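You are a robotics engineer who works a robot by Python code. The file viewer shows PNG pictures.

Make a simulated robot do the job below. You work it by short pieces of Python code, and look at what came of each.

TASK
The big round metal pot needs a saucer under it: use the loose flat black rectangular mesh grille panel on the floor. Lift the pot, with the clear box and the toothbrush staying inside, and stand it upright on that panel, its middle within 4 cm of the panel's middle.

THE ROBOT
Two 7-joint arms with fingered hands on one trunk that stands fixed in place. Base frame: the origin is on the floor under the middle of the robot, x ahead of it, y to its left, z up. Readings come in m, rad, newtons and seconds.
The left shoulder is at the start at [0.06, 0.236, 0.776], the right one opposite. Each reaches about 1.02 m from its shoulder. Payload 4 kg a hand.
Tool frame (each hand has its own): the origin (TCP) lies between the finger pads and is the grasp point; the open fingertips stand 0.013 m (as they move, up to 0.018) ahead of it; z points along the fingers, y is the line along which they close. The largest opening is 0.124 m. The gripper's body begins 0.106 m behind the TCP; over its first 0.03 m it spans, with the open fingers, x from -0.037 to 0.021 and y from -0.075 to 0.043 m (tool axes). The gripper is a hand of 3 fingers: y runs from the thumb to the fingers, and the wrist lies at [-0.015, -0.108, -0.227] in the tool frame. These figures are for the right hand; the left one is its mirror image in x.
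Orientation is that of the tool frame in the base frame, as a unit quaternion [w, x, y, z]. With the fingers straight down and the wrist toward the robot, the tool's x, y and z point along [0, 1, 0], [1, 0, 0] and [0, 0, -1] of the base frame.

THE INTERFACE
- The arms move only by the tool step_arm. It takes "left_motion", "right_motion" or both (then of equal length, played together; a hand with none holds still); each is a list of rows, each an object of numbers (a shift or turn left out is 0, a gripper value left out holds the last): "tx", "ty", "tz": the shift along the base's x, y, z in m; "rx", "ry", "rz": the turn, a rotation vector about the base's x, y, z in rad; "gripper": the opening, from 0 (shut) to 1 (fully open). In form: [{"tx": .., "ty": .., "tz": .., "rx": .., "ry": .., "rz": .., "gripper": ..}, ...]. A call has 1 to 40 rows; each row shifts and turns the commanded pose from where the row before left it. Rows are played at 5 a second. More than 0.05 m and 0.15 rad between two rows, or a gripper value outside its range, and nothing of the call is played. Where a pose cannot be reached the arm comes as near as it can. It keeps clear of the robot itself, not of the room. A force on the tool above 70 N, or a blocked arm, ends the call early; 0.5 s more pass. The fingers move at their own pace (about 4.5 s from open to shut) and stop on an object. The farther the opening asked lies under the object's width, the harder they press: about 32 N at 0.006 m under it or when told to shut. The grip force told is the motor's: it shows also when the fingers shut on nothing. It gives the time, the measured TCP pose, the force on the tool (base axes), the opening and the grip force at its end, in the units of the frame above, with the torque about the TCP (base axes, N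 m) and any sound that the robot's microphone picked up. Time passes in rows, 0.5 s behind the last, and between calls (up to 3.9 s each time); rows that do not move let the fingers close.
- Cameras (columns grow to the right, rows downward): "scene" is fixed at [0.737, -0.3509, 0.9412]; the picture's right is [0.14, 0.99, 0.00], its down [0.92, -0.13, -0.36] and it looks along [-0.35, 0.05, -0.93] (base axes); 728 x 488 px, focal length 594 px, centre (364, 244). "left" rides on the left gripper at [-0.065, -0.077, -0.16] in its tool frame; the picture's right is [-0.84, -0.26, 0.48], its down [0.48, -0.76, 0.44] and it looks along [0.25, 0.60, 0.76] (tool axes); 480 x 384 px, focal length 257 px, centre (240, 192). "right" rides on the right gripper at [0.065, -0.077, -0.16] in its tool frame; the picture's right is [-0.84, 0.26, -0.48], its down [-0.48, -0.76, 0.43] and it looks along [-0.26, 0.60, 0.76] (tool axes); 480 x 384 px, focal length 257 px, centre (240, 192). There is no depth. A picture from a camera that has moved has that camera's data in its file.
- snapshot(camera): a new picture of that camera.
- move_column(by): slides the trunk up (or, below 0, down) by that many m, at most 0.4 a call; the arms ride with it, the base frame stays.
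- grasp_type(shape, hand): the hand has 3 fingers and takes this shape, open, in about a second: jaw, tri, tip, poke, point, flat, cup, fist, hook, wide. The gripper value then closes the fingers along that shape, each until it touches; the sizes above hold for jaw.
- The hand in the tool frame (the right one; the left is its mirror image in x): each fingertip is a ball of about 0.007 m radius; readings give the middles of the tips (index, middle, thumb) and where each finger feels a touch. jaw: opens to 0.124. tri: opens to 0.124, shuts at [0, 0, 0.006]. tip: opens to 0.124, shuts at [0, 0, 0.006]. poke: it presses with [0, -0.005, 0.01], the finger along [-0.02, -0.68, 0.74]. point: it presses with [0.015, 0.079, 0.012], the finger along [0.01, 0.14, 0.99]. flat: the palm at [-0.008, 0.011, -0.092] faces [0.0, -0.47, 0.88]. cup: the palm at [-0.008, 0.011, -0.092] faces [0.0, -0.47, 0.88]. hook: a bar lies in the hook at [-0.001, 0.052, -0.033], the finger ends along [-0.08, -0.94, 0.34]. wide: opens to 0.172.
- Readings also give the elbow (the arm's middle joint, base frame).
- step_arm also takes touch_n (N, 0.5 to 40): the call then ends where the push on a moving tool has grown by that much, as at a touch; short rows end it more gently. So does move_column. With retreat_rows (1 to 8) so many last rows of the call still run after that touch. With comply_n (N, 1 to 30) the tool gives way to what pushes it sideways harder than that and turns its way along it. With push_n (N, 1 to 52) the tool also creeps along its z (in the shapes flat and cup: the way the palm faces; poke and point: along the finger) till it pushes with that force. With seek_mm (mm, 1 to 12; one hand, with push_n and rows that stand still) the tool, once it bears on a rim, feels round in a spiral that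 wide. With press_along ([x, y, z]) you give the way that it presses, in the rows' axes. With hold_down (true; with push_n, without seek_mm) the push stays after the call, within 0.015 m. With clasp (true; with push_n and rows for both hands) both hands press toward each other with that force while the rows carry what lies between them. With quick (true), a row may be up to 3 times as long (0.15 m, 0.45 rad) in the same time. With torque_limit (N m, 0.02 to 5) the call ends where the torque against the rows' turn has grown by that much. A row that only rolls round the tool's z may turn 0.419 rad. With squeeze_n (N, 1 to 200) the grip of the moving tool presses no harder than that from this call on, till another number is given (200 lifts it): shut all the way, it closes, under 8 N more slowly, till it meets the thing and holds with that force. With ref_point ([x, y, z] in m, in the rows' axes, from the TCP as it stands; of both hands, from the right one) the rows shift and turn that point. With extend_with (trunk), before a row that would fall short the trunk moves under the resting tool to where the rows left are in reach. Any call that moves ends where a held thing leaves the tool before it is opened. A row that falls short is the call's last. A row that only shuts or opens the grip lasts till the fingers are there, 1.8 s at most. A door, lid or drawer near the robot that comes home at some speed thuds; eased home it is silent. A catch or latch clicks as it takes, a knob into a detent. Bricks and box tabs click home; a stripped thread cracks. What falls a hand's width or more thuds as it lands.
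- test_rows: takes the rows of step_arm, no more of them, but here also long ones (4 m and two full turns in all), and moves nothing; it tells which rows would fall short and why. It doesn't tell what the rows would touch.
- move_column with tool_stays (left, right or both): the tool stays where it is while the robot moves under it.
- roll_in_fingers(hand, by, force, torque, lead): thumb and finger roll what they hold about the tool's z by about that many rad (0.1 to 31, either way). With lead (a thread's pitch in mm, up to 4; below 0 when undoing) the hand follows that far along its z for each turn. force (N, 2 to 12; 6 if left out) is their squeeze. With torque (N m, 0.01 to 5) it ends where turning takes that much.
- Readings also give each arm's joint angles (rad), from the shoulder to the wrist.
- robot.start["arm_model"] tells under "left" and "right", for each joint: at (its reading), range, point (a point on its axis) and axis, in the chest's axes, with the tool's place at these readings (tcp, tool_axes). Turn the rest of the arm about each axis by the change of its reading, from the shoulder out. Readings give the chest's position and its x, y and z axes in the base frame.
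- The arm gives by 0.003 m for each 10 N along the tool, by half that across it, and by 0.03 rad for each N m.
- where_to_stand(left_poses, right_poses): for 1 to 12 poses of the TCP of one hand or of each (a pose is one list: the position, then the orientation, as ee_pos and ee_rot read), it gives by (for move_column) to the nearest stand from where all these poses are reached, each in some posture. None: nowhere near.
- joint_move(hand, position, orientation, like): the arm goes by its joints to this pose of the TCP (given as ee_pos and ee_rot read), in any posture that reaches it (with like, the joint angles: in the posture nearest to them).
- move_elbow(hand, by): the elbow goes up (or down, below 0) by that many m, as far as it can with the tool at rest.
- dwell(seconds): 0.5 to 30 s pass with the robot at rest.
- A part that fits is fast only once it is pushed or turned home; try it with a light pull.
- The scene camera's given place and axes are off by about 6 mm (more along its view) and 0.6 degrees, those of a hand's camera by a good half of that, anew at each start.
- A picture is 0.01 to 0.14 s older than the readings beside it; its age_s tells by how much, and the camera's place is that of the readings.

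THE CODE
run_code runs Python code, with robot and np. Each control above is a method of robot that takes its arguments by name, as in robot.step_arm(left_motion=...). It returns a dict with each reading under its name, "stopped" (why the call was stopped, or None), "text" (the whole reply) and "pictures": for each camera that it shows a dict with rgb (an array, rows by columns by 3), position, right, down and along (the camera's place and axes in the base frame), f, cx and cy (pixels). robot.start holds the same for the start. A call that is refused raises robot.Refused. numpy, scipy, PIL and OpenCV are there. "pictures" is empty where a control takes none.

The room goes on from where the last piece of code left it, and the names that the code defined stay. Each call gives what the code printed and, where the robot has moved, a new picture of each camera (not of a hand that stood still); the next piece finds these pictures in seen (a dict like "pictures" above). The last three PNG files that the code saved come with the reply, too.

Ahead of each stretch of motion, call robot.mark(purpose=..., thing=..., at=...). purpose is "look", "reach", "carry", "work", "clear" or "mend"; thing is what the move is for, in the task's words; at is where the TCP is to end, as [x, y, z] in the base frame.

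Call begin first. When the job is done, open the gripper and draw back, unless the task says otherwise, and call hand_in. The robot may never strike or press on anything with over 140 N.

Request:
begin()

```text
The code runs in /workdir/runs/start0.
clock: 0.0
left_ee_pos: [0.6398, -0.1233, 0.2839]
left_ee_rot: [-0.001, 0.707, 0.707, 0.0]
left_wrist_force: [0.6, 0.4, -0.1]
left_ft_torque: [0.0, 0.02, 0.02]
left_gripper_width: 0.1236
left_grasp_force: 0.1
left_shape: jaw
left_fingertips: [[-0.0081, 0.0697, 0.0048], [0.0091, 0.0687, 0.0049], [-0.0006, -0.0697, 0.0017]]
left_joint angles: [-0.585, 1.52, -0.173, 1.393, 1.213, -0.464, -0.771]
left_elbow: [0.3959, 0.0267, 0.8313]
right_ee_pos: [0.3826, -0.5892, 0.2214]
right_ee_rot: [-0.001, 0.707, 0.707, -0.001]
right_wrist_force: [0.7, -0.6, -0.4]
right_ft_torque: [0.01, 0.02, 0.02]
right_gripper_width: 0.1237
right_grasp_force: 0.1
right_shape: jaw
right_fingertips: [[0.0082, 0.0694, 0.0051], [-0.0095, 0.0692, 0.0052], [0.0002, -0.0693, 0.0022]]
right_joint angles: [1.304, 1.063, 0.213, 1.813, -0.937, -0.403, -0.384]
right_elbow: [0.1629, -0.6194, 0.8052]
trunk travel left (down, up): [-0.139, 0.451]
chest position: [0.0007, -0.0022, 0.775]
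chest axes: [[1.0, 0.0, -0.0018], [0.0, 1.0, 0.0021], [0.0018, -0.0021, 1.0]]
at 0 s; pictures: scene, right, left
```

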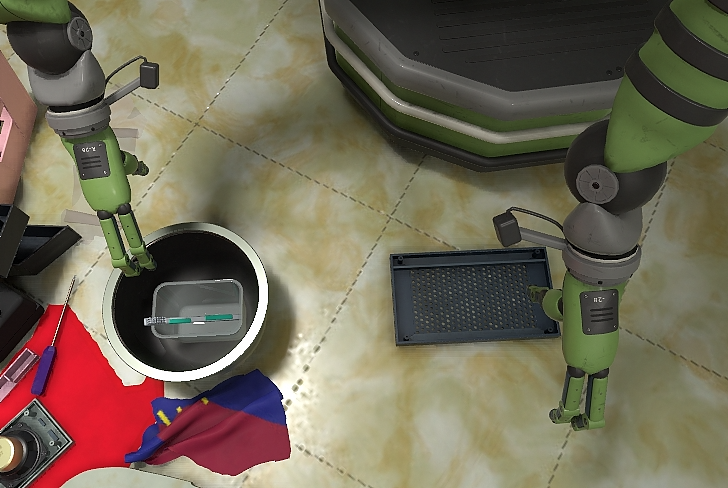

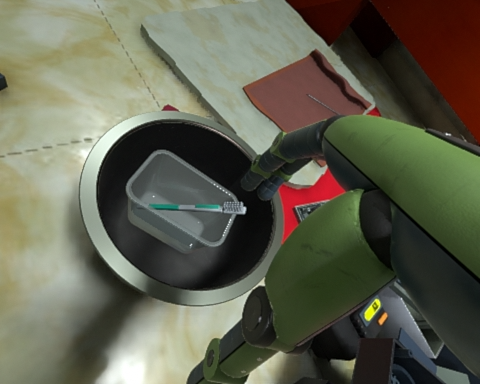

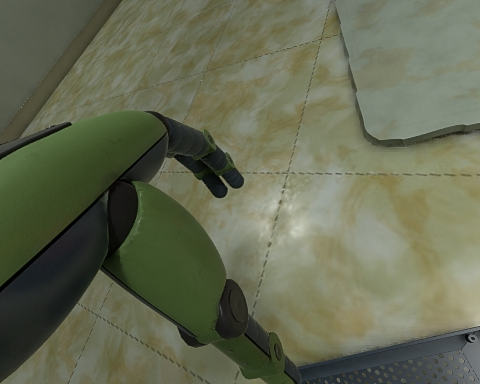

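```python
import numpy as np, cv2
from PIL import Image
st=robot.start
print(st.keys())
P=st['pictures']
for k,v in P.items():
    print(k,{a:b for a,b in v.items() if a!='rgb'})
def crop(p,box,s,name):
    im=Image.fromarray(np.asarray(p['rgb']).astype(np.uint8)).crop(box)
    im=im.resize((im.width*s,im.height*s),Image.BICUBIC); im.save(name)
crop(P['scene'],(80,200,300,410),5,'a.png')
crop(P['scene'],(370,220,590,370),5,'b.png')
crop(P['right'],(60,90,320,330),4,'c.png')
print(st['arm_model'])
```

```text
dict_keys(['stopped', 'text', 'clock', 'left_ee_pos', 'left_ee_rot', 'left_wrist_force', 'left_ft_torque', 'left_gripper_width', 'left_grasp_force', 'left_shape', 'left_fingertips', 'left_joint angles', 'left_elbow', 'right_ee_pos', 'right_ee_rot', 'right_wrist_force', 'right_ft_torque', 'right_gripper_width', 'right_grasp_force', 'right_shape', 'right_fingertips', 'right_joint angles', 'right_elbow', 'trunk travel left (down, up)', 'chest position', 'chest axes', 'pictures', 'arm_model'])
scene {'position': array([ 0.737 , -0.3509,  0.9412]), 'right': array([0.144 , 0.9896, 0.    ]), 'down': array([ 0.9239, -0.1344, -0.3581]), 'along': array([-0.3544,  0.0516, -0.9337]), 'f': 594.0, 'cx': 364.0, 'cy': 244.0, 'age_s': 0.098}
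right {'position': array([ 0.3058, -0.5235,  0.3804]), 'right': array([ 0.2578, -0.8384,  0.4804]), 'down': array([-0.7598, -0.4831, -0.4352]), 'along': array([ 0.5969, -0.2527, -0.7615]), 'f': 257.3, 'cx': 240.0, 'cy': 192.0, 'age_s': 0.025}
left {'position': array([ 0.5643, -0.1887,  0.4436]), 'right': array([-0.2561, -0.8374, -0.4828]), 'down': array([-0.7608,  0.4828, -0.4338]), 'along': array([ 0.5963,  0.2563, -0.7608]), 'f': 257.3, 'cx': 240.0, 'cy': 192.0, 'age_s': 0.049}
{'left': {'at': [-0.58503, 1.52001, -0.17314, 1.39277, 1.21231, -0.46478, -0.77126], 'range': [[-2.25147, 2.25147], [-1.46608, 2.05949], [-2.56563, 2.56563], [0.03491, 2.56563], [-2.86234, 2.86234], [-2.00713, 2.00713], [-3.00197, 3.00197]], 'point': [[0.0589, 0.1779, -0.1616], [0.0586, 0.2372, -0.0001], [0.1578, 0.1776, 0.0285], [0.3948, 0.0293, 0.0573], [0.4598, -0.0259, -0.0344], [0.5315, -0.1056, -0.2631], [0.5737, -0.1058, -0.3189]], 'axis': [[-0.0017, 0.3449, 0.9387], [0.5528, 0.7825, -0.2865], [-0.8321, 0.5002, -0.2394], [0.537, 0.8347, -0.1224], [-0.2838, 0.3154, 0.9055], [-0.5556, 0.7156, -0.4234], [-0.604, 0.0026, 0.797]], 'slides': [False, False, False, False, False, False, False], 'tcp': [0.6397, -0.1214, -0.4895], 'tool_axes': [[-0.0001, 1.0, -0.0033], [1.0, 0.0001, 0.0028], [0.0028, -0.0034, -1.0]]}, 'right': {'at': [1.30463, 1.06203, 0.21241, 1.81305, -0.93777, -0.403, -0.38362], 'range': [[-2.25147, 2.25147], [-1.46608, 2.05949], [-2.56563, 2.56563], [0.03491, 2.56563], [-2.86234, 2.86234], [-2.00713, 2.00713], [-3.00197, 3.00197]], 'point': [[0.0589, -0.1753, -0.1609], [0.0586, -0.2339, 0.0009], [0.0859, -0.3482, 0.0213], [0.1628, -0.6184, 0.032], [0.2062, -0.6386, -0.0836], [0.2733, -0.6023, -0.3244], [0.3156, -0.6025, -0.3802]], 'axis': [[0.0017, 0.3409, -0.9401], [0.9646, 0.2473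, 0.0915], [0.2294, -0.9582, 0.171], [0.9156, 0.2721, 0.2962], [0.2657, 0.1437, -0.9533], [0.2982, 0.9281, 0.2231], [0.604, -0.0025, -0.797]], 'slides': [False, False, False, False, False, False, False], 'tcp': [0.3815, -0.5879, -0.5509], 'tool_axes': [[-0.0001, 1.0, -0.0032], [1.0, 0.0001, 0.0027], [0.0027, -0.0032, -1.0]]}}
at 0 s; pictures: a.png, b.png, c.png
```

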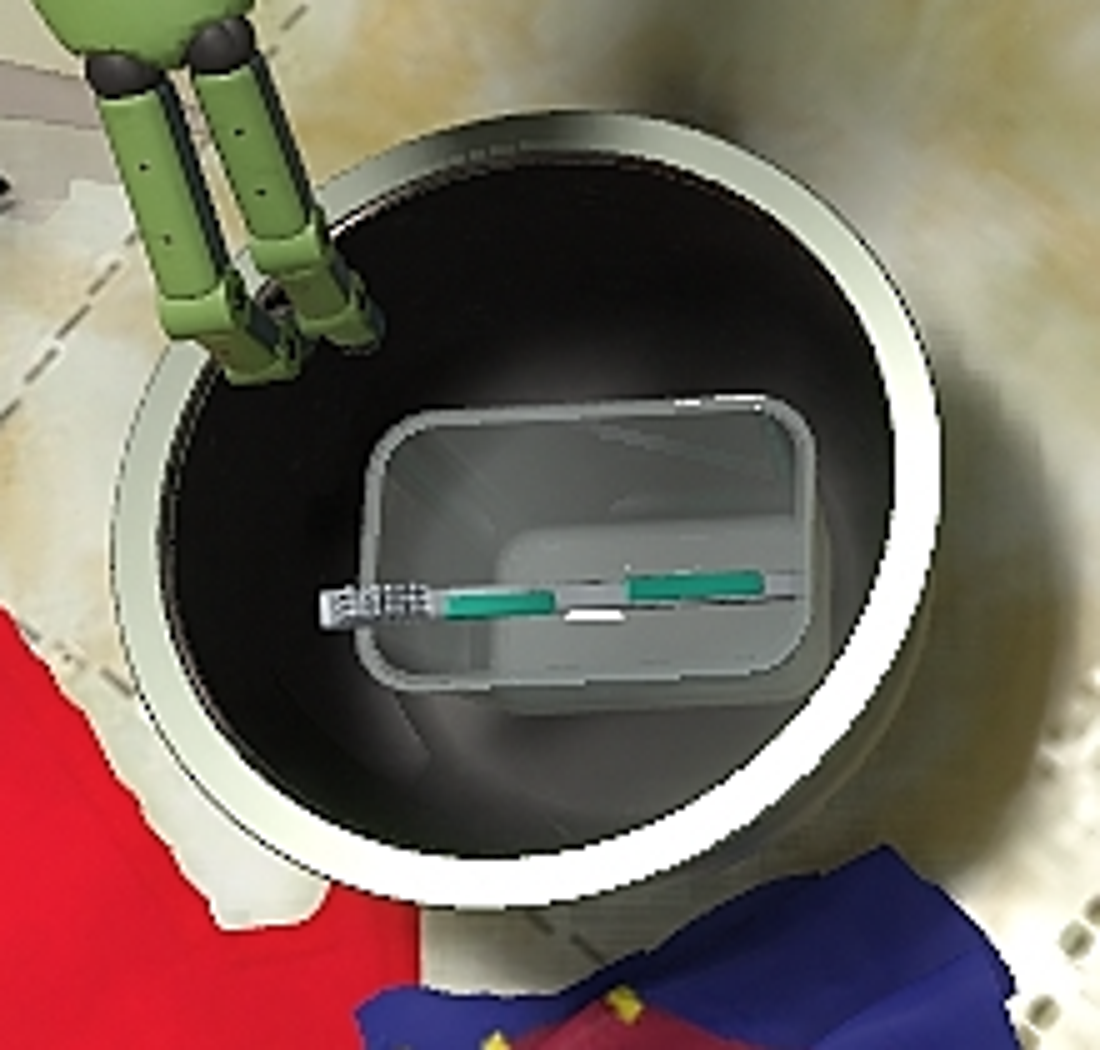

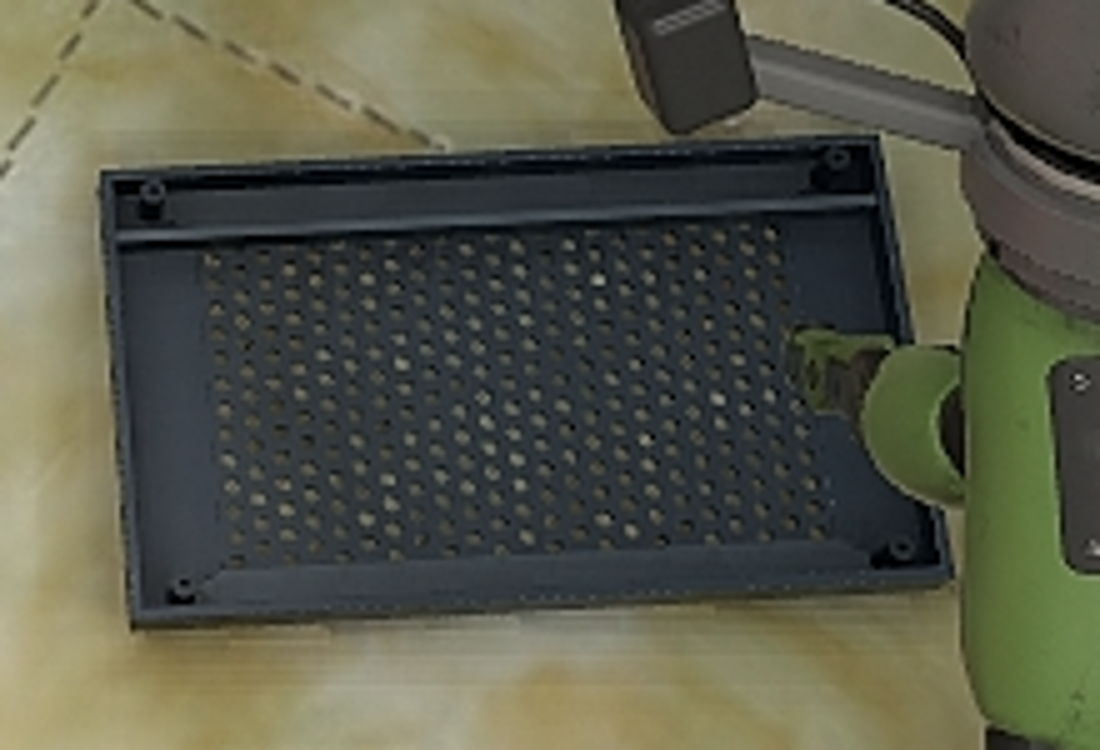

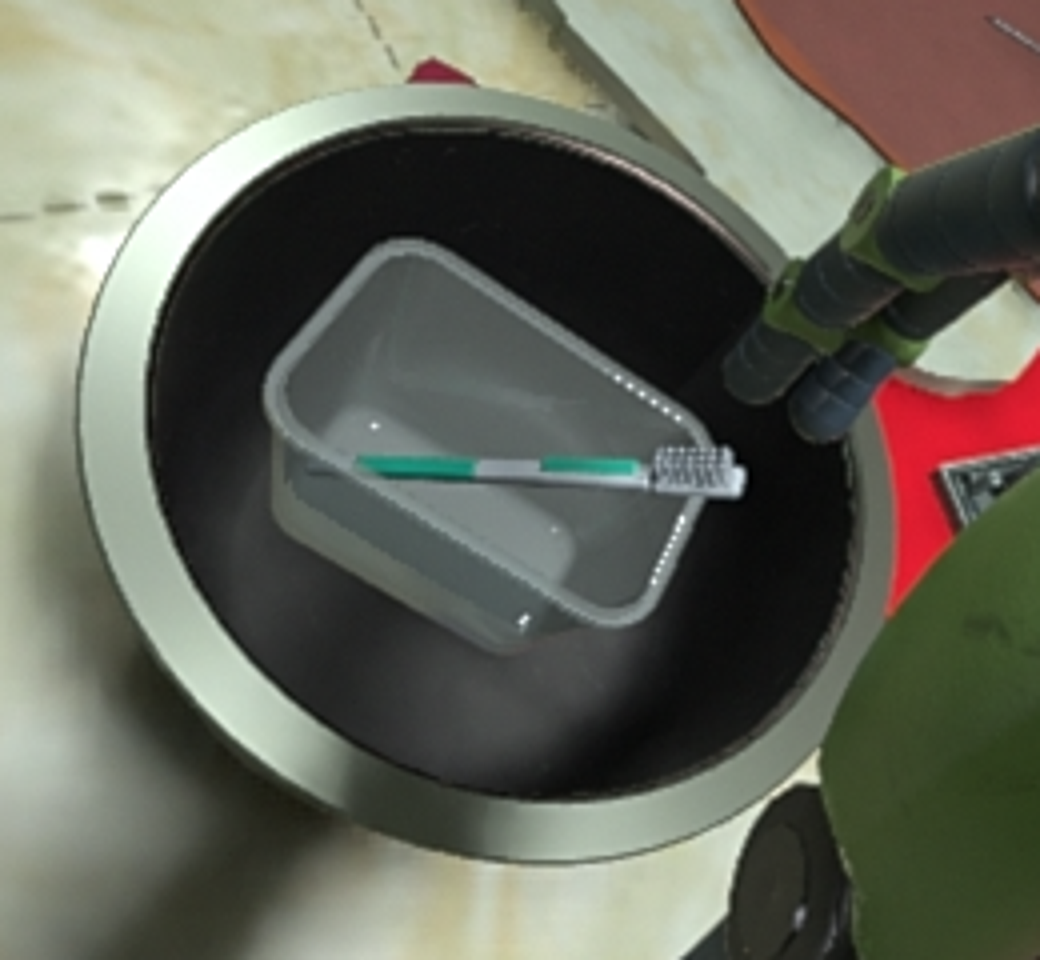

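```python
from scipy.optimize import least_squares
def ray(p,u,v):
    d=p['along']+p['right']*(u-p['cx'])/p['f']+p['down']*(v-p['cy'])/p['f']
    return np.array(p['position']),d/np.linalg.norm(d)
def onz(p,u,v,z):
    o,d=ray(p,u,v); return o+d*(z-o[2])/d[2]
def proj(p,X):
    X=np.atleast_2d(X)-p['position']
    z=X@p['along']
    return np.c_[p['cx']+p['f']*(X@p['right'])/z,p['cy']+p['f']*(X@p['down'])/z]
def tri(obs):
    A=np.zeros((3,3));b=np.zeros(3)
    for p,u,v in obs:
        o,d=ray(p,u,v);M=np.eye(3)-np.outer(d,d);A+=M;b+=M@o
    X=np.linalg.solve(A,b)
    return X,[np.round(proj(p,X)[0]-[u,v],1) for p,u,v in obs]
S=P['scene'];R=P['right'];L=P['left']
ca=lambda pts:[(80+x/5,200+y/5) for x,y in pts]
cc=lambda pts:[(60+x/4,90+y/4) for x,y in pts]
cb=lambda pts:[(370+x/5,220+y/5) for x,y in pts]
so=ca([(590,110),(760,152),(880,265),(942,460),(900,640),(790,790),(650,880),(500,910),(330,880),(190,770),(112,560),(150,370),(400,150)])
si=ca([(580,153),(740,192),(850,295),(896,470),(858,625),(760,755),(630,835),(490,860),(350,830),(220,725),(160,550),(200,370),(420,185)])
ro=cc([(440,83),(270,122),(140,230),(78,410),(130,610),(280,775),(430,845),(560,863),(720,830),(893,540),(740,210),(600,118)])
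ri=cc([(440,118),(300,150),(190,250),(146,410),(190,570),(310,712),(440,782),(560,802),(720,765),(862,540),(740,235),(600,148)])
def res(x,sets):
    r=[]
    for p,pts,k in sets:
        for u,v in pts:
            X=onz(p,u,v,x[2]); r.append(np.hypot(X[0]-x[0],X[1]-x[1])-x[3+k])
    return r
f=least_squares(res,[.5,-.55,.15,.12,.1],args=([(S,so,0),(S,si,1),(R,ro,0),(R,ri,1)],))
print(f.x,np.std(f.fun),np.round(f.fun,4))
for z in (.10,.12,.13,.14,.15,.16):
    for nm,p,a,b in(('S',S,so,si),('R',R,ro,ri)):
        g=least_squares(lambda x:res([x[0],x[1],z,x[2],x[3]],[(p,a,0),(p,b,1)]),[.5,-.55,.12,.1])
        print(z,nm,np.round(g.x,4),round(np.std(g.fun),4))
print('brush head',tri([(S,*ca([(325,607)])[0]),(R,*cc([(743,480)])[0])]))
for z in (0,.01,.02):
    c=np.array([onz(S,u,v,z) for u,v in cb([(100,172),(878,135),(953,580),(132,622)])]);print(z,c.round(4),c.mean(0))
# check camera against fingertips
from scipy.spatial.transform import Rotation as Rot
def RR(q): return Rot.from_quat([q[1],q[2],q[3],q[0]])
for h in('left','right'):
    T=RR(st[h+'_ee_rot']).apply(st[h+'_fingertips'])+st[h+'_ee_pos']
    print(h,proj(S,T),proj(P[h],T))
crop(L,(260,290,480,384),5,'a.png')
crop(S,(0,0,728,488),2,'b.png')
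```

```text
[ 0.47222145 -0.56449235  0.13017704  0.11822419  0.10511283] 0.002628929450673141 [-0.0034 -0.0031 -0.0047 -0.0041 -0.0038 -0.0018  0.0002  0.0004  0.001
  0.0002  0.0008  0.0015 -0.004  -0.0041 -0.0034 -0.0035 -0.004  -0.0033
 -0.0018 -0.0003  0.0002  0.0003  0.0003  0.0006  0.0009 -0.0041  0.0028
  0.002   0.0029  0.0043  0.0038  0.0029  0.002   0.0016  0.0019 -0.003
 -0.0019  0.0016  0.0022  0.0037  0.0038  0.0038  0.003   0.0023  0.0018
  0.0011  0.0004 -0.002   0.0012  0.0009]
0.1 S [ 0.4639 -0.5748  0.1209  0.1072] 0.0008
0.1 R [ 0.4911 -0.5666  0.1337  0.1191] 0.0009
0.12 S [ 0.4704 -0.5695  0.1181  0.1047] 0.0008
0.12 R [ 0.4779 -0.5636  0.1242  0.1106] 0.0008
0.13 S [ 0.4737 -0.5668  0.1166  0.1034] 0.0008
0.13 R [ 0.4713 -0.562   0.1194  0.1064] 0.0008
0.14 S [ 0.4769 -0.5642  0.1152  0.1021] 0.0008
0.14 R [ 0.4647 -0.5605  0.1146  0.1021] 0.0008
0.15 S [ 0.4802 -0.5615  0.1137  0.1009] 0.0008
0.15 R [ 0.4581 -0.5589  0.1099  0.0979] 0.0007
0.16 S [ 0.4834 -0.5588  0.1123  0.0996] 0.0008
0.16 R [ 0.4515 -0.5574  0.1051  0.0936] 0.0007
brush head (array([ 0.49446364, -0.62935508,  0.11247044]), [array([ 0.8, -0. ]), array([0.7, 0.3])])
0 [[ 0.4046 -0.2582 -0.    ]
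 [ 0.4294  0.0047  0.    ]
 [ 0.5813 -0.01    0.    ]
 [ 0.5568 -0.2725  0.    ]] [ 4.93033979e-01 -1.33978618e-01 -2.77555756e-17]
0.01 [[ 0.4082 -0.2592  0.01  ]
 [ 0.4327  0.0009  0.01  ]
 [ 0.5829 -0.0136  0.01  ]
 [ 0.5587 -0.2733  0.01  ]] [ 0.49562605 -0.13628335  0.01      ]
0.02 [[ 0.4117 -0.2602  0.02  ]
 [ 0.436  -0.0028  0.02  ]
 [ 0.5846 -0.0172  0.02  ]
 [ 0.5606 -0.2741  0.02  ]] [ 0.49821813 -0.13858808  0.02      ]
left [[562.12650982 413.28874959]
 [577.36826427 409.96701885]
 [537.68354163 288.36530722]] [[233.52607692 179.06427256]
 [217.87379992 189.44227977]
 [279.87219791 366.5225029 ]]
right [[155.63977344 265.13252094]
 [141.8200327  266.88338898]
 [146.95458918 170.11195307]] [[247.90001634 178.62857294]
 [264.14392645 188.61284061]
 [203.27756961 364.00796436]]
at 0 s; pictures: a.png, b.png
```

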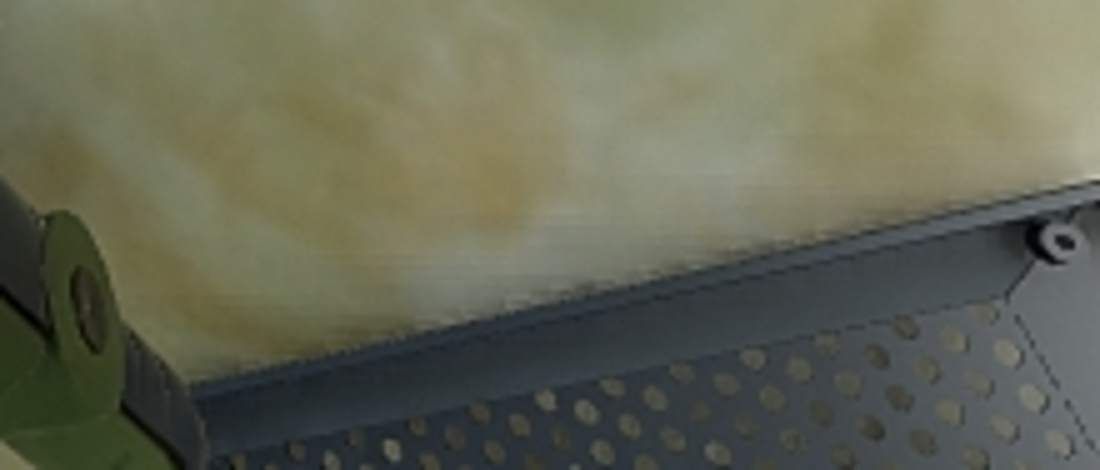

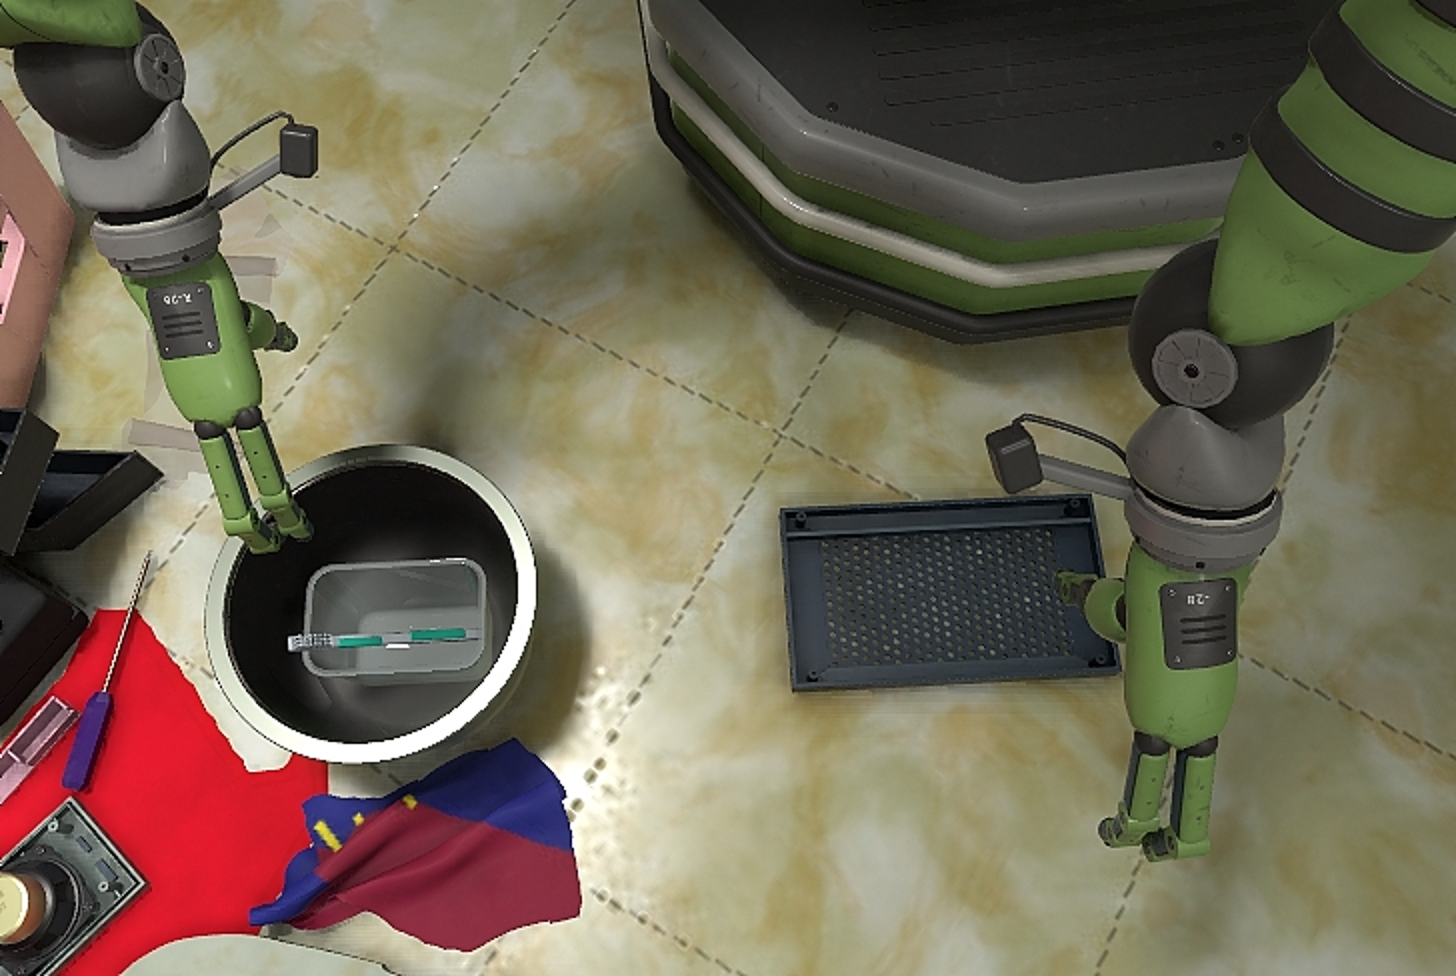

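```python
# box rim in both views
bs=ca([(420,412),(600,402),(770,393),(805,410),(818,450),(816,620),(800,655),(765,675),(600,684),(410,692),(372,675),(355,640),(364,480),(380,435)])
br=cc([(410,237),(445,248),(570,330),(690,412),(714,450),(700,510),(660,600),(620,628),(580,620),(430,528),(285,438),(263,395),(272,360),(370,255)])
import matplotlib; matplotlib.use('Agg'); import matplotlib.pyplot as plt
fig,ax=plt.subplots(1,4,figsize=(16,5))
for a,z in zip(ax,(.06,.075,.09,.105)):
    for p,pts in((S,bs),(R,br)):
        X=np.array([onz(p,u,v,z) for u,v in pts]);a.plot(X[:,1],-X[:,0],'.-')
    t=np.linspace(0,6.3,50);a.plot(-.563+.104*np.cos(t),-.472+.104*np.sin(t));a.set_aspect('equal');a.set_title(z);a.grid()
plt.tight_layout();plt.savefig('a.png')
R0=Rot.from_matrix(np.array([[0,1,0],[1,0,0],[0,0,-1]]).T)
def Q(r):
    q=r.as_quat();return [float(q[3]),float(q[0]),float(q[1]),float(q[2])]
def ori(yaw,lean=0):  # lean>0: fingers point toward tool +y (wrist goes lower, back)
    return Rot.from_euler('z',yaw,degrees=True)*R0*Rot.from_euler('x',-lean,degrees=True)
C=np.array([.472,-.563]);D=np.array([.499,-.137])
for yaw in(-50,-65,-80,-90):
  u=np.array([np.cos(np.radians(yaw)),np.sin(np.radians(yaw))])
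  for lean in (0,15):
    lp=[[*(c-.104*u),z]+Q(ori(yaw,lean)) for c,z in((C,.11),(C,.18),(D,.18),(D,.12))]
    for ry in (yaw,yaw+180):
        rp=[[*(c+.104*u),z]+Q(ori(ry)) for c,z in((C,.11),(C,.18),(D,.18),(D,.12))]
        r=robot.where_to_stand(left_poses=[[float(x) for x in p] for p in lp],right_poses=[[float(x) for x in p] for p in rp])
        print(yaw,lean,ry,r['text'])
print(ori(0,15).as_matrix())
```

```text
Traceback (most recent call last):
  File "code3", line 5, in <module>
    import matplotlib; matplotlib.use('Agg'); import matplotlib.pyplot as plt
    ^^^^^^^^^^^^^^^^^
ModuleNotFoundError: No module named 'matplotlib'
at 0 s; pictures: none, as the robot has not moved
```

```python
for z in (.06,.075,.09,.105):
    for p,pts in((S,bs),(R,br)):
        X=np.array([onz(p,u,v,z) for u,v in pts]);r=cv2.minAreaRect((X[:,:2]*1000).astype(np.float32));print(z,np.round(r[0]),np.round(r[1]),round(r[2]))
R0=Rot.from_matrix(np.array([[0,1,0],[1,0,0],[0,0,-1]]).T)
def Q(r):
    q=r.as_quat();return [float(q[3]),float(q[0]),float(q[1]),float(q[2])]
def ori(yaw,lean=0):  # lean>0: fingers point toward tool +y (wrist goes lower, back)
    return Rot.from_euler('z',yaw,degrees=True)*R0*Rot.from_euler('x',-lean,degrees=True)
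C=np.array([.472,-.563]);D=np.array([.499,-.137])
for yaw in(-50,-65,-80,-90):
  u=np.array([np.cos(np.radians(yaw)),np.sin(np.radians(yaw))])
  for lean in (0,15):
    lp=[[*(c-.104*u),z]+Q(ori(yaw,lean)) for c,z in((C,.11),(C,.18),(D,.18),(D,.12))]
    for ry in (yaw,yaw+180):
        rp=[[*(c+.104*u),z]+Q(ori(ry)) for c,z in((C,.11),(C,.18),(D,.18),(D,.12))]
        r=robot.where_to_stand(left_poses=[[float(x) for x in p] for p in lp],right_poses=[[float(x) for x in p] for p in rp])
        print(yaw,lean,ry,r['text'])
print(ori(0,15).as_matrix())
```

```text
0.06 [ 470. -568.] [140.  89.] 85
0.06 [ 503. -558.] [154. 101.] 85
0.075 [ 474. -565.] [137.  87.] 85
0.075 [ 494. -556.] [147.  96.] 85
0.09 [ 479. -561.] [135.  86.] 85
0.09 [ 484. -554.] [140.  92.] 85
0.105 [ 483. -557.] [132.  84.] 85
0.105 [ 475. -553.] [133.  87.] 85
-50 0 -50 by: None
-50 0 130 by: None
-50 15 -50 by: None
-50 15 130 by: None
-65 0 -65 by: None
-65 0 115 by: None
-65 15 -65 by: None
-65 15 115 by: None
-80 0 -80 by: None
-80 0 100 by: None
-80 15 -80 by: None
-80 15 100 by: None
-90 0 -90 by: None
-90 0 90 by: None
-90 15 -90 by: None
-90 15 90 by: None
[[ 0.          0.96592583  0.25881905]
 [ 1.          0.          0.        ]
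 [ 0.          0.25881905 -0.96592583]]
at 0 s; pictures: scene
```

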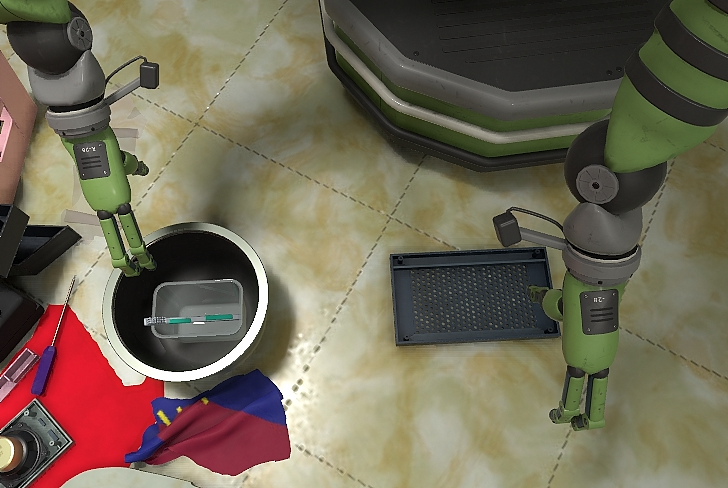

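```python
def pose(p,r): return [float(x) for x in p]+Q(r)
for yaw in(-50,-65,-80):
  u=np.array([np.cos(np.radians(yaw)),np.sin(np.radians(yaw))])
  for lean in (0,15,30,45):
    print('L',yaw,lean,[robot.where_to_stand(left_poses=[pose([*(c-.104*u),z],ori(yaw,lean))])['text'] for c,z in((C,.115),(D,.125))])
  for ry in (yaw,yaw+180):
    print('R',ry,[robot.where_to_stand(right_poses=[pose([*(c+.104*u),z],ori(ry))])['text'] for c,z in((C,.115),(D,.125))])
def row(p0,r0,p1,r1):
    d=np.array(p1)-p0;w=(r1*r0.inv()).as_rotvec()
    return dict(zip(('tx','ty','tz','rx','ry','rz'),map(float,[*d,*w])))
u=np.array([np.cos(np.radians(-65)),np.sin(np.radians(-65))])
print(robot.test_rows(left_motion=[row(st['left_ee_pos'],R0,[*(C-.104*u),.25],ori(-65,15))])['text'])
```

```text
L -50 0 ['by: None', 'by: 0.0']
L -50 15 ['by: None', 'by: None']
L -50 30 ['by: None', 'by: None']
L -50 45 ['by: None', 'by: None']
R -50 ['by: -0.1', 'by: 0.0']
R 130 ['by: None', 'by: -0.1']
L -65 0 ['by: None', 'by: 0.0']
L -65 15 ['by: -0.1', 'by: 0.0']
L -65 30 ['by: -0.1', 'by: None']
L -65 45 ['by: None', 'by: None']
R -65 ['by: -0.1', 'by: 0.0']
R 115 ['by: None', 'by: -0.1']
L -80 0 ['by: None', 'by: 0.0']
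L -80 15 ['by: None', 'by: 0.0']
L -80 30 ['by: None', 'by: -0.1']
L -80 45 ['by: None', 'by: -0.1']
R -80 ['by: -0.1', 'by: 0.0']
R 100 ['by: None', 'by: -0.1']
every row is in reach
left fingertips at the last pose, as now bent (base frame): [[0.45, -0.533, 0.263], [0.465, -0.525, 0.263], [0.401, -0.408, 0.23]]
at 0 s; pictures: scene
```

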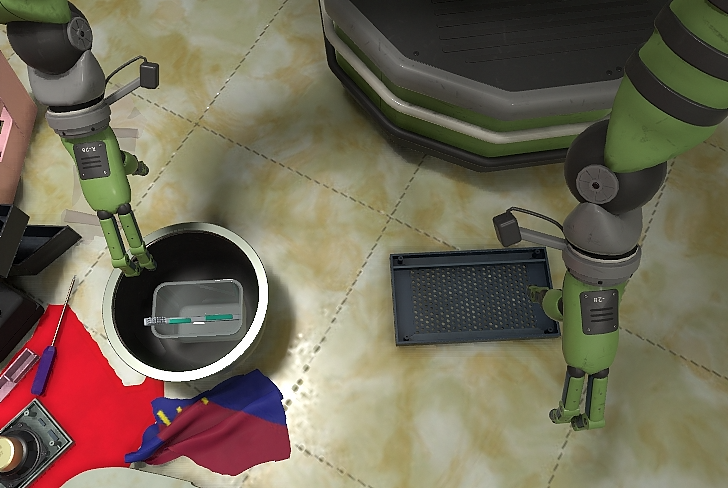

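```python
def U(yaw): return np.array([np.cos(np.radians(yaw)),np.sin(np.radians(yaw))])
def wts(c,z,yaw,ll,rl,ry=None):
    u=U(yaw)
    a=dict(left_poses=[pose([*(c-.104*u),z],ori(yaw,ll))]);b=dict(right_poses=[pose([*(c+.104*u),z],ori(yaw if ry is None else ry,rl))])
    return [robot.where_to_stand(**k)['text'][4:] for k in (a,b,{**a,**b})]
for yaw in(-60,-65,-70,-75):
  for ll in (5,10,15,20,25):
    print(yaw,ll,[wts(C+(D-C)*t,z,yaw,ll,0) for t,z in((0,.112),(0,.18),(.33,.18),(.66,.18),(1,.18),(1,.125))])
```

```text
-60 5 [['None', '-0.1', 'None'], ['-0.1', '-0.1', '-0.1'], ['-0.1', '0.0', '-0.1'], ['0.0', '0.0', '0.0'], ['0.0', '0.0', '0.0'], ['0.0', '0.0', '0.0']]
-60 10 [['None', '-0.1', 'None'], ['-0.1', '-0.1', '-0.1'], ['-0.1', '0.0', '-0.1'], ['0.0', '0.0', '0.0'], ['0.0', '0.0', '0.0'], ['0.0', '0.0', '0.0']]
-60 15 [['-0.1', '-0.1', '-0.1'], ['-0.1', '-0.1', '-0.1'], ['-0.1', '0.0', '-0.1'], ['0.0', '0.0', '0.0'], ['0.0', '0.0', '0.0'], ['None', '0.0', 'None']]
-60 20 [['-0.1', '-0.1', '-0.1'], ['-0.1', '-0.1', '-0.1'], ['-0.1', '0.0', '-0.1'], ['0.0', '0.0', '0.0'], ['0.0', '0.0', '0.0'], ['None', '0.0', 'None']]
-60 25 [['-0.1', '-0.1', '-0.1'], ['-0.1', '-0.1', '-0.1'], ['-0.1', '0.0', '-0.1'], ['0.0', '0.0', '0.0'], ['0.0', '0.0', '0.0'], ['None', '0.0', 'None']]
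-65 5 [['None', '-0.1', 'None'], ['-0.1', '-0.1', '-0.1'], ['-0.1', '0.0', '-0.1'], ['0.0', '0.0', '0.0'], ['0.0', '0.0', '0.0'], ['0.0', '0.0', '0.0']]
-65 10 [['None', '-0.1', 'None'], ['-0.1', '-0.1', '-0.1'], ['-0.1', '0.0', '-0.1'], ['0.0', '0.0', '0.0'], ['0.0', '0.0', '0.0'], ['0.0', '0.0', '0.0']]
-65 15 [['None', '-0.1', 'None'], ['-0.1', '-0.1', '-0.1'], ['-0.1', '0.0', '-0.1'], ['0.0', '0.0', '0.0'], ['0.0', '0.0', '0.0'], ['0.0', '0.0', '0.0']]
-65 20 [['-0.1', '-0.1', '-0.1'], ['-0.1', '-0.1', '-0.1'], ['-0.1', '0.0', '-0.1'], ['0.0', '0.0', '0.0'], ['0.0', '0.0', '0.0'], ['0.0', '0.0', '0.0']]
-65 25 [['-0.1', '-0.1', '-0.1'], ['-0.1', '-0.1', '-0.1'], ['-0.1', '0.0', '-0.1'], ['0.0', '0.0', '0.0'], ['0.0', '0.0', '0.0'], ['None', '0.0', 'None']]
-70 5 [['None', '-0.1', 'None'], ['-0.1', '-0.1', '-0.1'], ['-0.1', '0.0', '-0.1'], ['0.0', '0.0', '0.0'], ['0.0', '0.0', '0.0'], ['0.0', '0.0', '0.0']]
-70 10 [['None', '-0.1', 'None'], ['-0.1', '-0.1', '-0.1'], ['-0.1', '0.0', '-0.1'], ['0.0', '0.0', '0.0'], ['0.0', '0.0', '0.0'], ['0.0', '0.0', '0.0']]
-70 15 [['None', '-0.1', 'None'], ['-0.1', '-0.1', '-0.1'], ['-0.1', '0.0', '-0.1'], ['0.0', '0.0', '0.0'], ['0.0', '0.0', '0.0'], ['0.0', '0.0', '0.0']]
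-70 20 [['-0.1', '-0.1', '-0.1'], ['-0.1', '-0.1', '-0.1'], ['-0.1', '0.0', '-0.1'], ['0.0', '0.0', '0.0'], ['0.0', '0.0', '0.0'], ['0.0', '0.0', '0.0']]
-70 25 [['-0.1', '-0.1', '-0.1'], ['-0.1', '-0.1', '-0.1'], ['-0.1', '0.0', '-0.1'], ['0.0', '0.0', '0.0'], ['0.0', '0.0', '0.0'], ['0.0', '0.0', '0.0']]
-75 5 [['None', '-0.1', 'None'], ['None', '-0.1', 'None'], ['-0.1', '0.0', '-0.1'], ['0.0', '0.0', '0.0'], ['0.0', '0.0', '0.0'], ['0.0', '0.0', '0.0']]
-75 10 [['None', '-0.1', 'None'], ['-0.1', '-0.1', '-0.1'], ['-0.1', '0.0', '-0.1'], ['0.0', '0.0', '0.0'], ['0.0', '0.0', '0.0'], ['0.0', '0.0', '0.0']]
-75 15 [['None', '-0.1', 'None'], ['-0.1', '-0.1', '-0.1'], ['-0.1', '0.0', '-0.1'], ['0.0', '0.0', '0.0'], ['0.0', '0.0', '0.0'], ['0.0', '0.0', '0.0']]
-75 20 [['None', '-0.1', 'None'], ['-0.1', '-0.1', '-0.1'], ['-0.1', '0.0', '-0.1'], ['0.0', '0.0', '0.0'], ['0.0', '0.0', '0.0'], ['0.0', '0.0', '0.0']]
-75 25 [['None', '-0.1', 'None'], ['-0.1', '-0.1', '-0.1'], ['-0.1', '0.0', '-0.1'], ['0.0', '0.0', '0.0'], ['0.0', '0.0', '0.0'], ['0.0', '0.0', '0.0']]
at 0 s; pictures: scene
```

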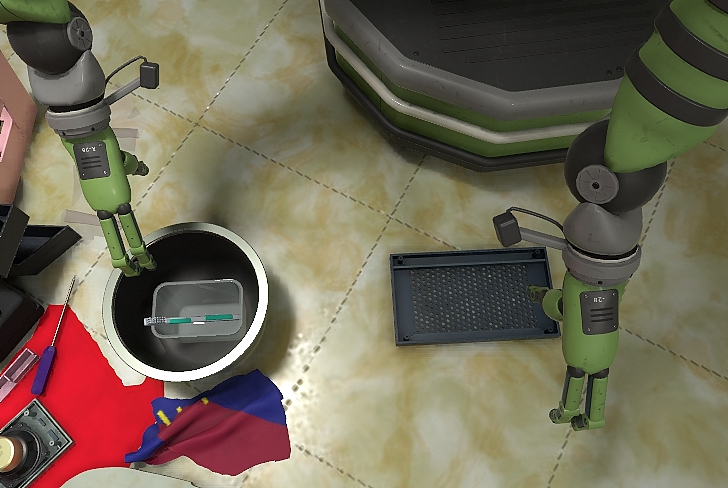

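```python
robot.mark(purpose='reach',thing='big round metal pot',at=[0.526,-0.655,0.12])
r=robot.move_column(by=-0.13,tool_stays='both');print(r['text']);last=r
```

```text
clock: 2.6
left_ee_pos: [0.64, -0.1233, 0.2839]
left_ee_rot: [-0.001, 0.707, 0.707, 0.0]
left_wrist_force: [-0.1, 0.3, -0.3]
left_ft_torque: [-0.01, -0.01, 0.05]
left_gripper_width: 0.1236
left_grasp_force: 0.1
left_shape: jaw
left_fingertips: [[-0.0081, 0.0697, 0.0048], [0.0091, 0.0687, 0.0049], [-0.0006, -0.0697, 0.0017]]
left_joint angles: [-0.649, 1.248, -0.164, 1.571, 1.438, -0.461, -1.007]
left_elbow: [0.3727, 0.0507, 0.8121]
right_ee_pos: [0.382, -0.5885, 0.2211]
right_ee_rot: [-0.001, 0.707, 0.707, -0.001]
right_wrist_force: [-0.8, -0.5, -0.7]
right_ft_torque: [0.02, -0.02, 0.02]
right_gripper_width: 0.1237
right_grasp_force: 0.0
right_shape: jaw
right_fingertips: [[0.0082, 0.0694, 0.0051], [-0.0095, 0.0692, 0.0052], [0.0002, -0.0693, 0.0022]]
right_joint angles: [1.351, 0.752, 0.311, 2.042, -0.974, -0.316, -0.276]
right_elbow: [0.1359, -0.5976, 0.7974]
trunk travel left (down, up): [-0.009, 0.581]
chest position: [0.002, -0.0015, 0.6486]
chest axes: [[1.0, 0.0, -0.0017], [0.0, 1.0, 0.002], [0.0017, -0.002, 1.0]]
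at 3 s; pictures: scene
```

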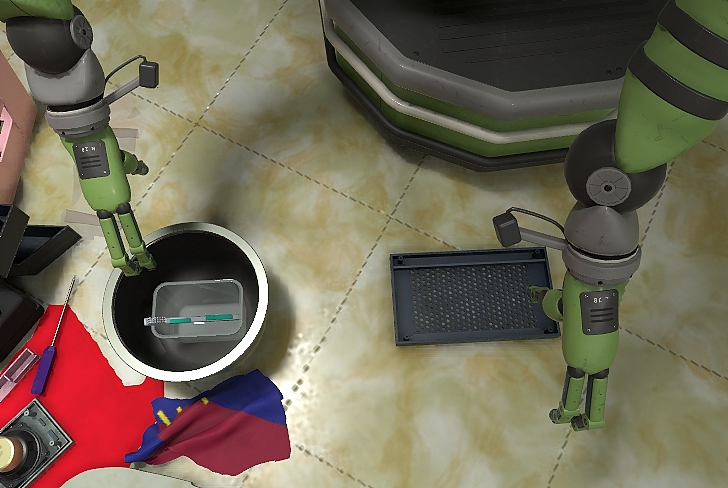

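```python
C=np.array([.473,-.563])
def grips(c,z,yaw,ll,rl,rad=.105):
    u=U(yaw);return (np.r_[c-rad*u,z],ori(yaw,ll)),(np.r_[c+rad*u,z],ori(yaw,rl))
def cur(h,r=None):
    r=r or last;return np.array(r[h+'_ee_pos']),RR(r[h+'_ee_rot'])
def rows_of(ps): return [row(*a,*b) for a,b in zip(ps[:-1],ps[1:])]
for yaw,ll,y2 in((-60,5,-70),(-60,10,-70),(-60,15,-72),(-55,10,-70),(-55,15,-72),(-50,15,-70)):
    W=[grips(C,.17,yaw,ll,0),grips(C,.115,yaw,ll,0),grips(C,.105,yaw,ll,0),grips(C,.18,yaw,ll,0),grips(D,.18,y2,ll,0),grips(D,.118,y2,ll,0)]
    t=robot.test_rows(left_motion=rows_of([cur('left')]+[w[0] for w in W]),right_motion=rows_of([cur('right')]+[w[1] for w in W]))
    print(yaw,ll,y2,t['text'],'\n')
```

```text
-60 5 -70 every row is in reach
left fingertips at the last pose, as now bent (base frame): [[0.48, -0.105, 0.119], [0.496, -0.099, 0.119], [0.44, 0.027, 0.11]]
right fingertips at the last pose, as now bent (base frame): [[0.566, -0.298, 0.114], [0.55, -0.304, 0.114], [0.511, -0.171, 0.117]] 

-60 10 -70 every row is in reach
left fingertips at the last pose, as now bent (base frame): [[0.479, -0.105, 0.125], [0.495, -0.099, 0.125], [0.44, 0.026, 0.104]]
right fingertips at the last pose, as now bent (base frame): [[0.566, -0.298, 0.114], [0.55, -0.304, 0.114], [0.511, -0.171, 0.117]] 

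-60 15 -72 every row is in reach
left fingertips at the last pose, as now bent (base frame): [[0.48, -0.103, 0.131], [0.496, -0.098, 0.131], [0.446, 0.027, 0.098]]
right fingertips at the last pose, as now bent (base frame): [[0.56, -0.3, 0.114], [0.544, -0.305, 0.114], [0.51, -0.171, 0.117]] 

-55 10 -70 every row is in reach
left fingertips at the last pose, as now bent (base frame): [[0.479, -0.105, 0.125], [0.495, -0.099, 0.125], [0.44, 0.026, 0.104]]
right fingertips at the last pose, as now bent (base frame): [[0.566, -0.298, 0.114], [0.55, -0.304, 0.114], [0.511, -0.171, 0.117]] 

-55 15 -72 every row is in reach
left fingertips at the last pose, as now bent (base frame): [[0.48, -0.103, 0.131], [0.496, -0.098, 0.131], [0.446, 0.027, 0.098]]
right fingertips at the last pose, as now bent (base frame): [[0.56, -0.3, 0.114], [0.544, -0.305, 0.114], [0.51, -0.171, 0.117]] 

-50 15 -70 every row is in reach
left fingertips at the last pose, as now bent (base frame): [[0.479, -0.104, 0.131], [0.495, -0.098, 0.131], [0.441, 0.025, 0.098]]
right fingertips at the last pose, as now bent (base frame): [[0.566, -0.298, 0.114], [0.55, -0.304, 0.114], [0.511, -0.171, 0.117]]
at 3 s; pictures: scene
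```

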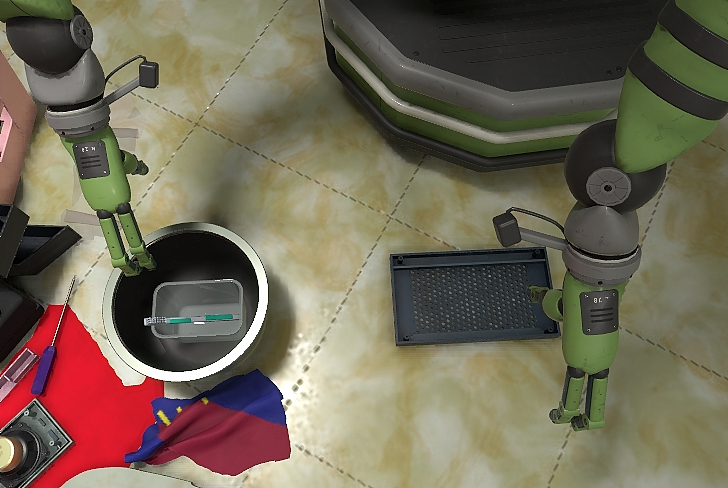

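```python
from scipy.spatial.transform import Slerp
YAW,LL=-55,10
def ease(n):
    t=np.linspace(0,1,n+1);return t*t*(3-2*t)
def path(a,b,n):
    sl=Slerp([0,1],Rot.concatenate([a[1],b[1]]))
    return [(a[0]+(b[0]-a[0])*s,sl(s)) for s in ease(n)]
gl,gr=grips(C,.175,YAW,LL,0,.109)
lm=rows_of(path(cur('left'),gl,18));rm=rows_of(path(cur('right'),gr,18))
for m in lm+rm:m['gripper']=0.32
robot.mark(purpose='reach',thing='big round metal pot',at=[float(x) for x in gr[0]])
r=robot.step_arm(left_motion=lm,right_motion=rm);print(r['text']);last=r
print(gl[0],gr[0])
```

```text
clock: 7.6
left_ee_pos: [0.4112, -0.473, 0.1756]
left_ee_rot: [0.083, 0.949, 0.302, 0.026]
left_wrist_force: [0.1, -0.2, -0.2]
left_ft_torque: [0.0, 0.01, -0.01]
left_gripper_width: 0.0395
left_grasp_force: 0.0
left_shape: jaw
left_fingertips: [[-0.0087, 0.0265, 0.0047], [0.0091, 0.0269, 0.0053], [-0.0004, -0.0276, 0.0079]]
left_joint angles: [-0.969, 1.737, 0.077, 1.107, 0.723, -0.335, -0.86]
left_elbow: [0.2791, -0.0999, 0.6561]
right_ee_pos: [0.5345, -0.6532, 0.1749]
right_ee_rot: [-0.002, 0.954, 0.301, -0.001]
right_wrist_force: [0.0, -0.4, -0.1]
right_ft_torque: [0.0, 0.02, -0.03]
right_gripper_width: 0.0391
right_grasp_force: 0.0
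right_shape: jaw
right_fingertips: [[0.0088, 0.0274, 0.0053], [-0.0093, 0.0278, 0.0049], [-0.0004, -0.026, 0.0079]]
right_joint angles: [0.606, 0.984, -0.246, 1.663, 0.483, -0.408, -0.298]
right_elbow: [0.3475, -0.4944, 0.7498]
left joints allow a turn about the tool's z of: [1.222, -1.222]
right joints allow a turn about the tool's z of: [2.618, -2.967]
trunk travel left (down, up): [-0.009, 0.581]
chest position: [0.0013, -0.0011, 0.6448]
chest axes: [[1.0, 0.0, -0.0019], [0.0, 1.0, 0.0025], [0.0019, -0.0025, 1.0]]
[ 0.41048017 -0.47371243  0.175     ] [ 0.53551983 -0.65228757  0.175     ]
at 8 s; pictures: scene, right, left
```

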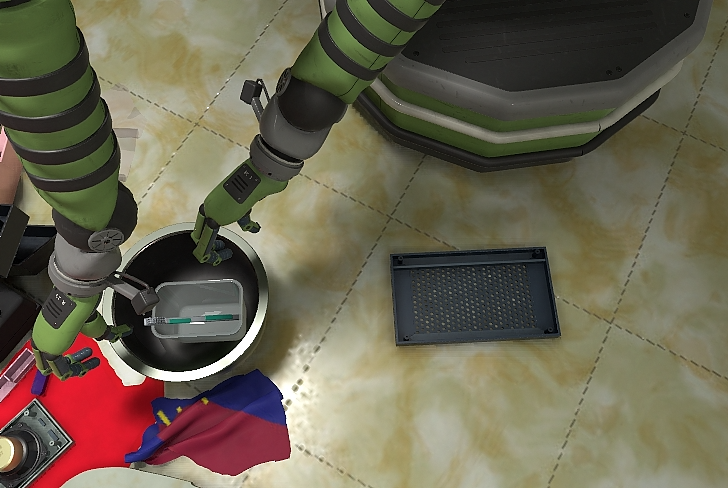

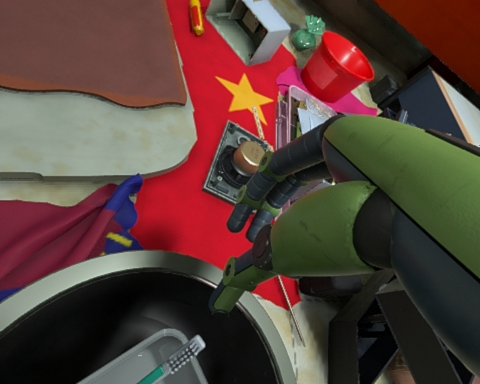

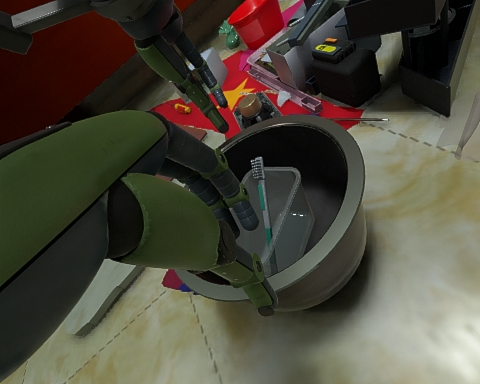

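```python
P2=dict(seen);S2,R2,L2=P2['scene'],P2['right'],P2['left']
def overlay(p,circs,box,s,name,pts=()):
    im=np.array(Image.fromarray(np.asarray(p['rgb']).astype(np.uint8)).crop(box).resize(((box[2]-box[0])*s,(box[3]-box[1])*s),Image.BICUBIC))
    t=np.linspace(0,2*np.pi,90)
    for cx,cy,z,rad in circs:
        for u,v in proj(p,np.c_[cx+rad*np.cos(t),cy+rad*np.sin(t),0*t+z]):
            if abs(u)<3000 and abs(v)<3000: cv2.circle(im,(int((u-box[0])*s),int((v-box[1])*s)),2,(0,255,255),-1)
    for X in pts:
        u,v=proj(p,X)[0];cv2.circle(im,(int((u-box[0])*s),int((v-box[1])*s)),3,(255,0,255),-1)
    Image.fromarray(im).save(name)
def tips(h,r=None):
    r=r or last;return RR(r[h+'_ee_rot']).apply(r[h+'_fingertips'])+r[h+'_ee_pos']
cs=[(*C,.135,.117),(*C,.135,.104)];tp=[*tips('left'),*tips('right')]
overlay(R2,cs,(0,180,320,384),4,'a.png',tp);overlay(L2,cs,(150,80,390,330),4,'b.png',tp);overlay(S2,cs,(30,190,300,400),4,'c.png',tp)
```

```text
at 8 s; pictures: a.png, b.png, c.png
```

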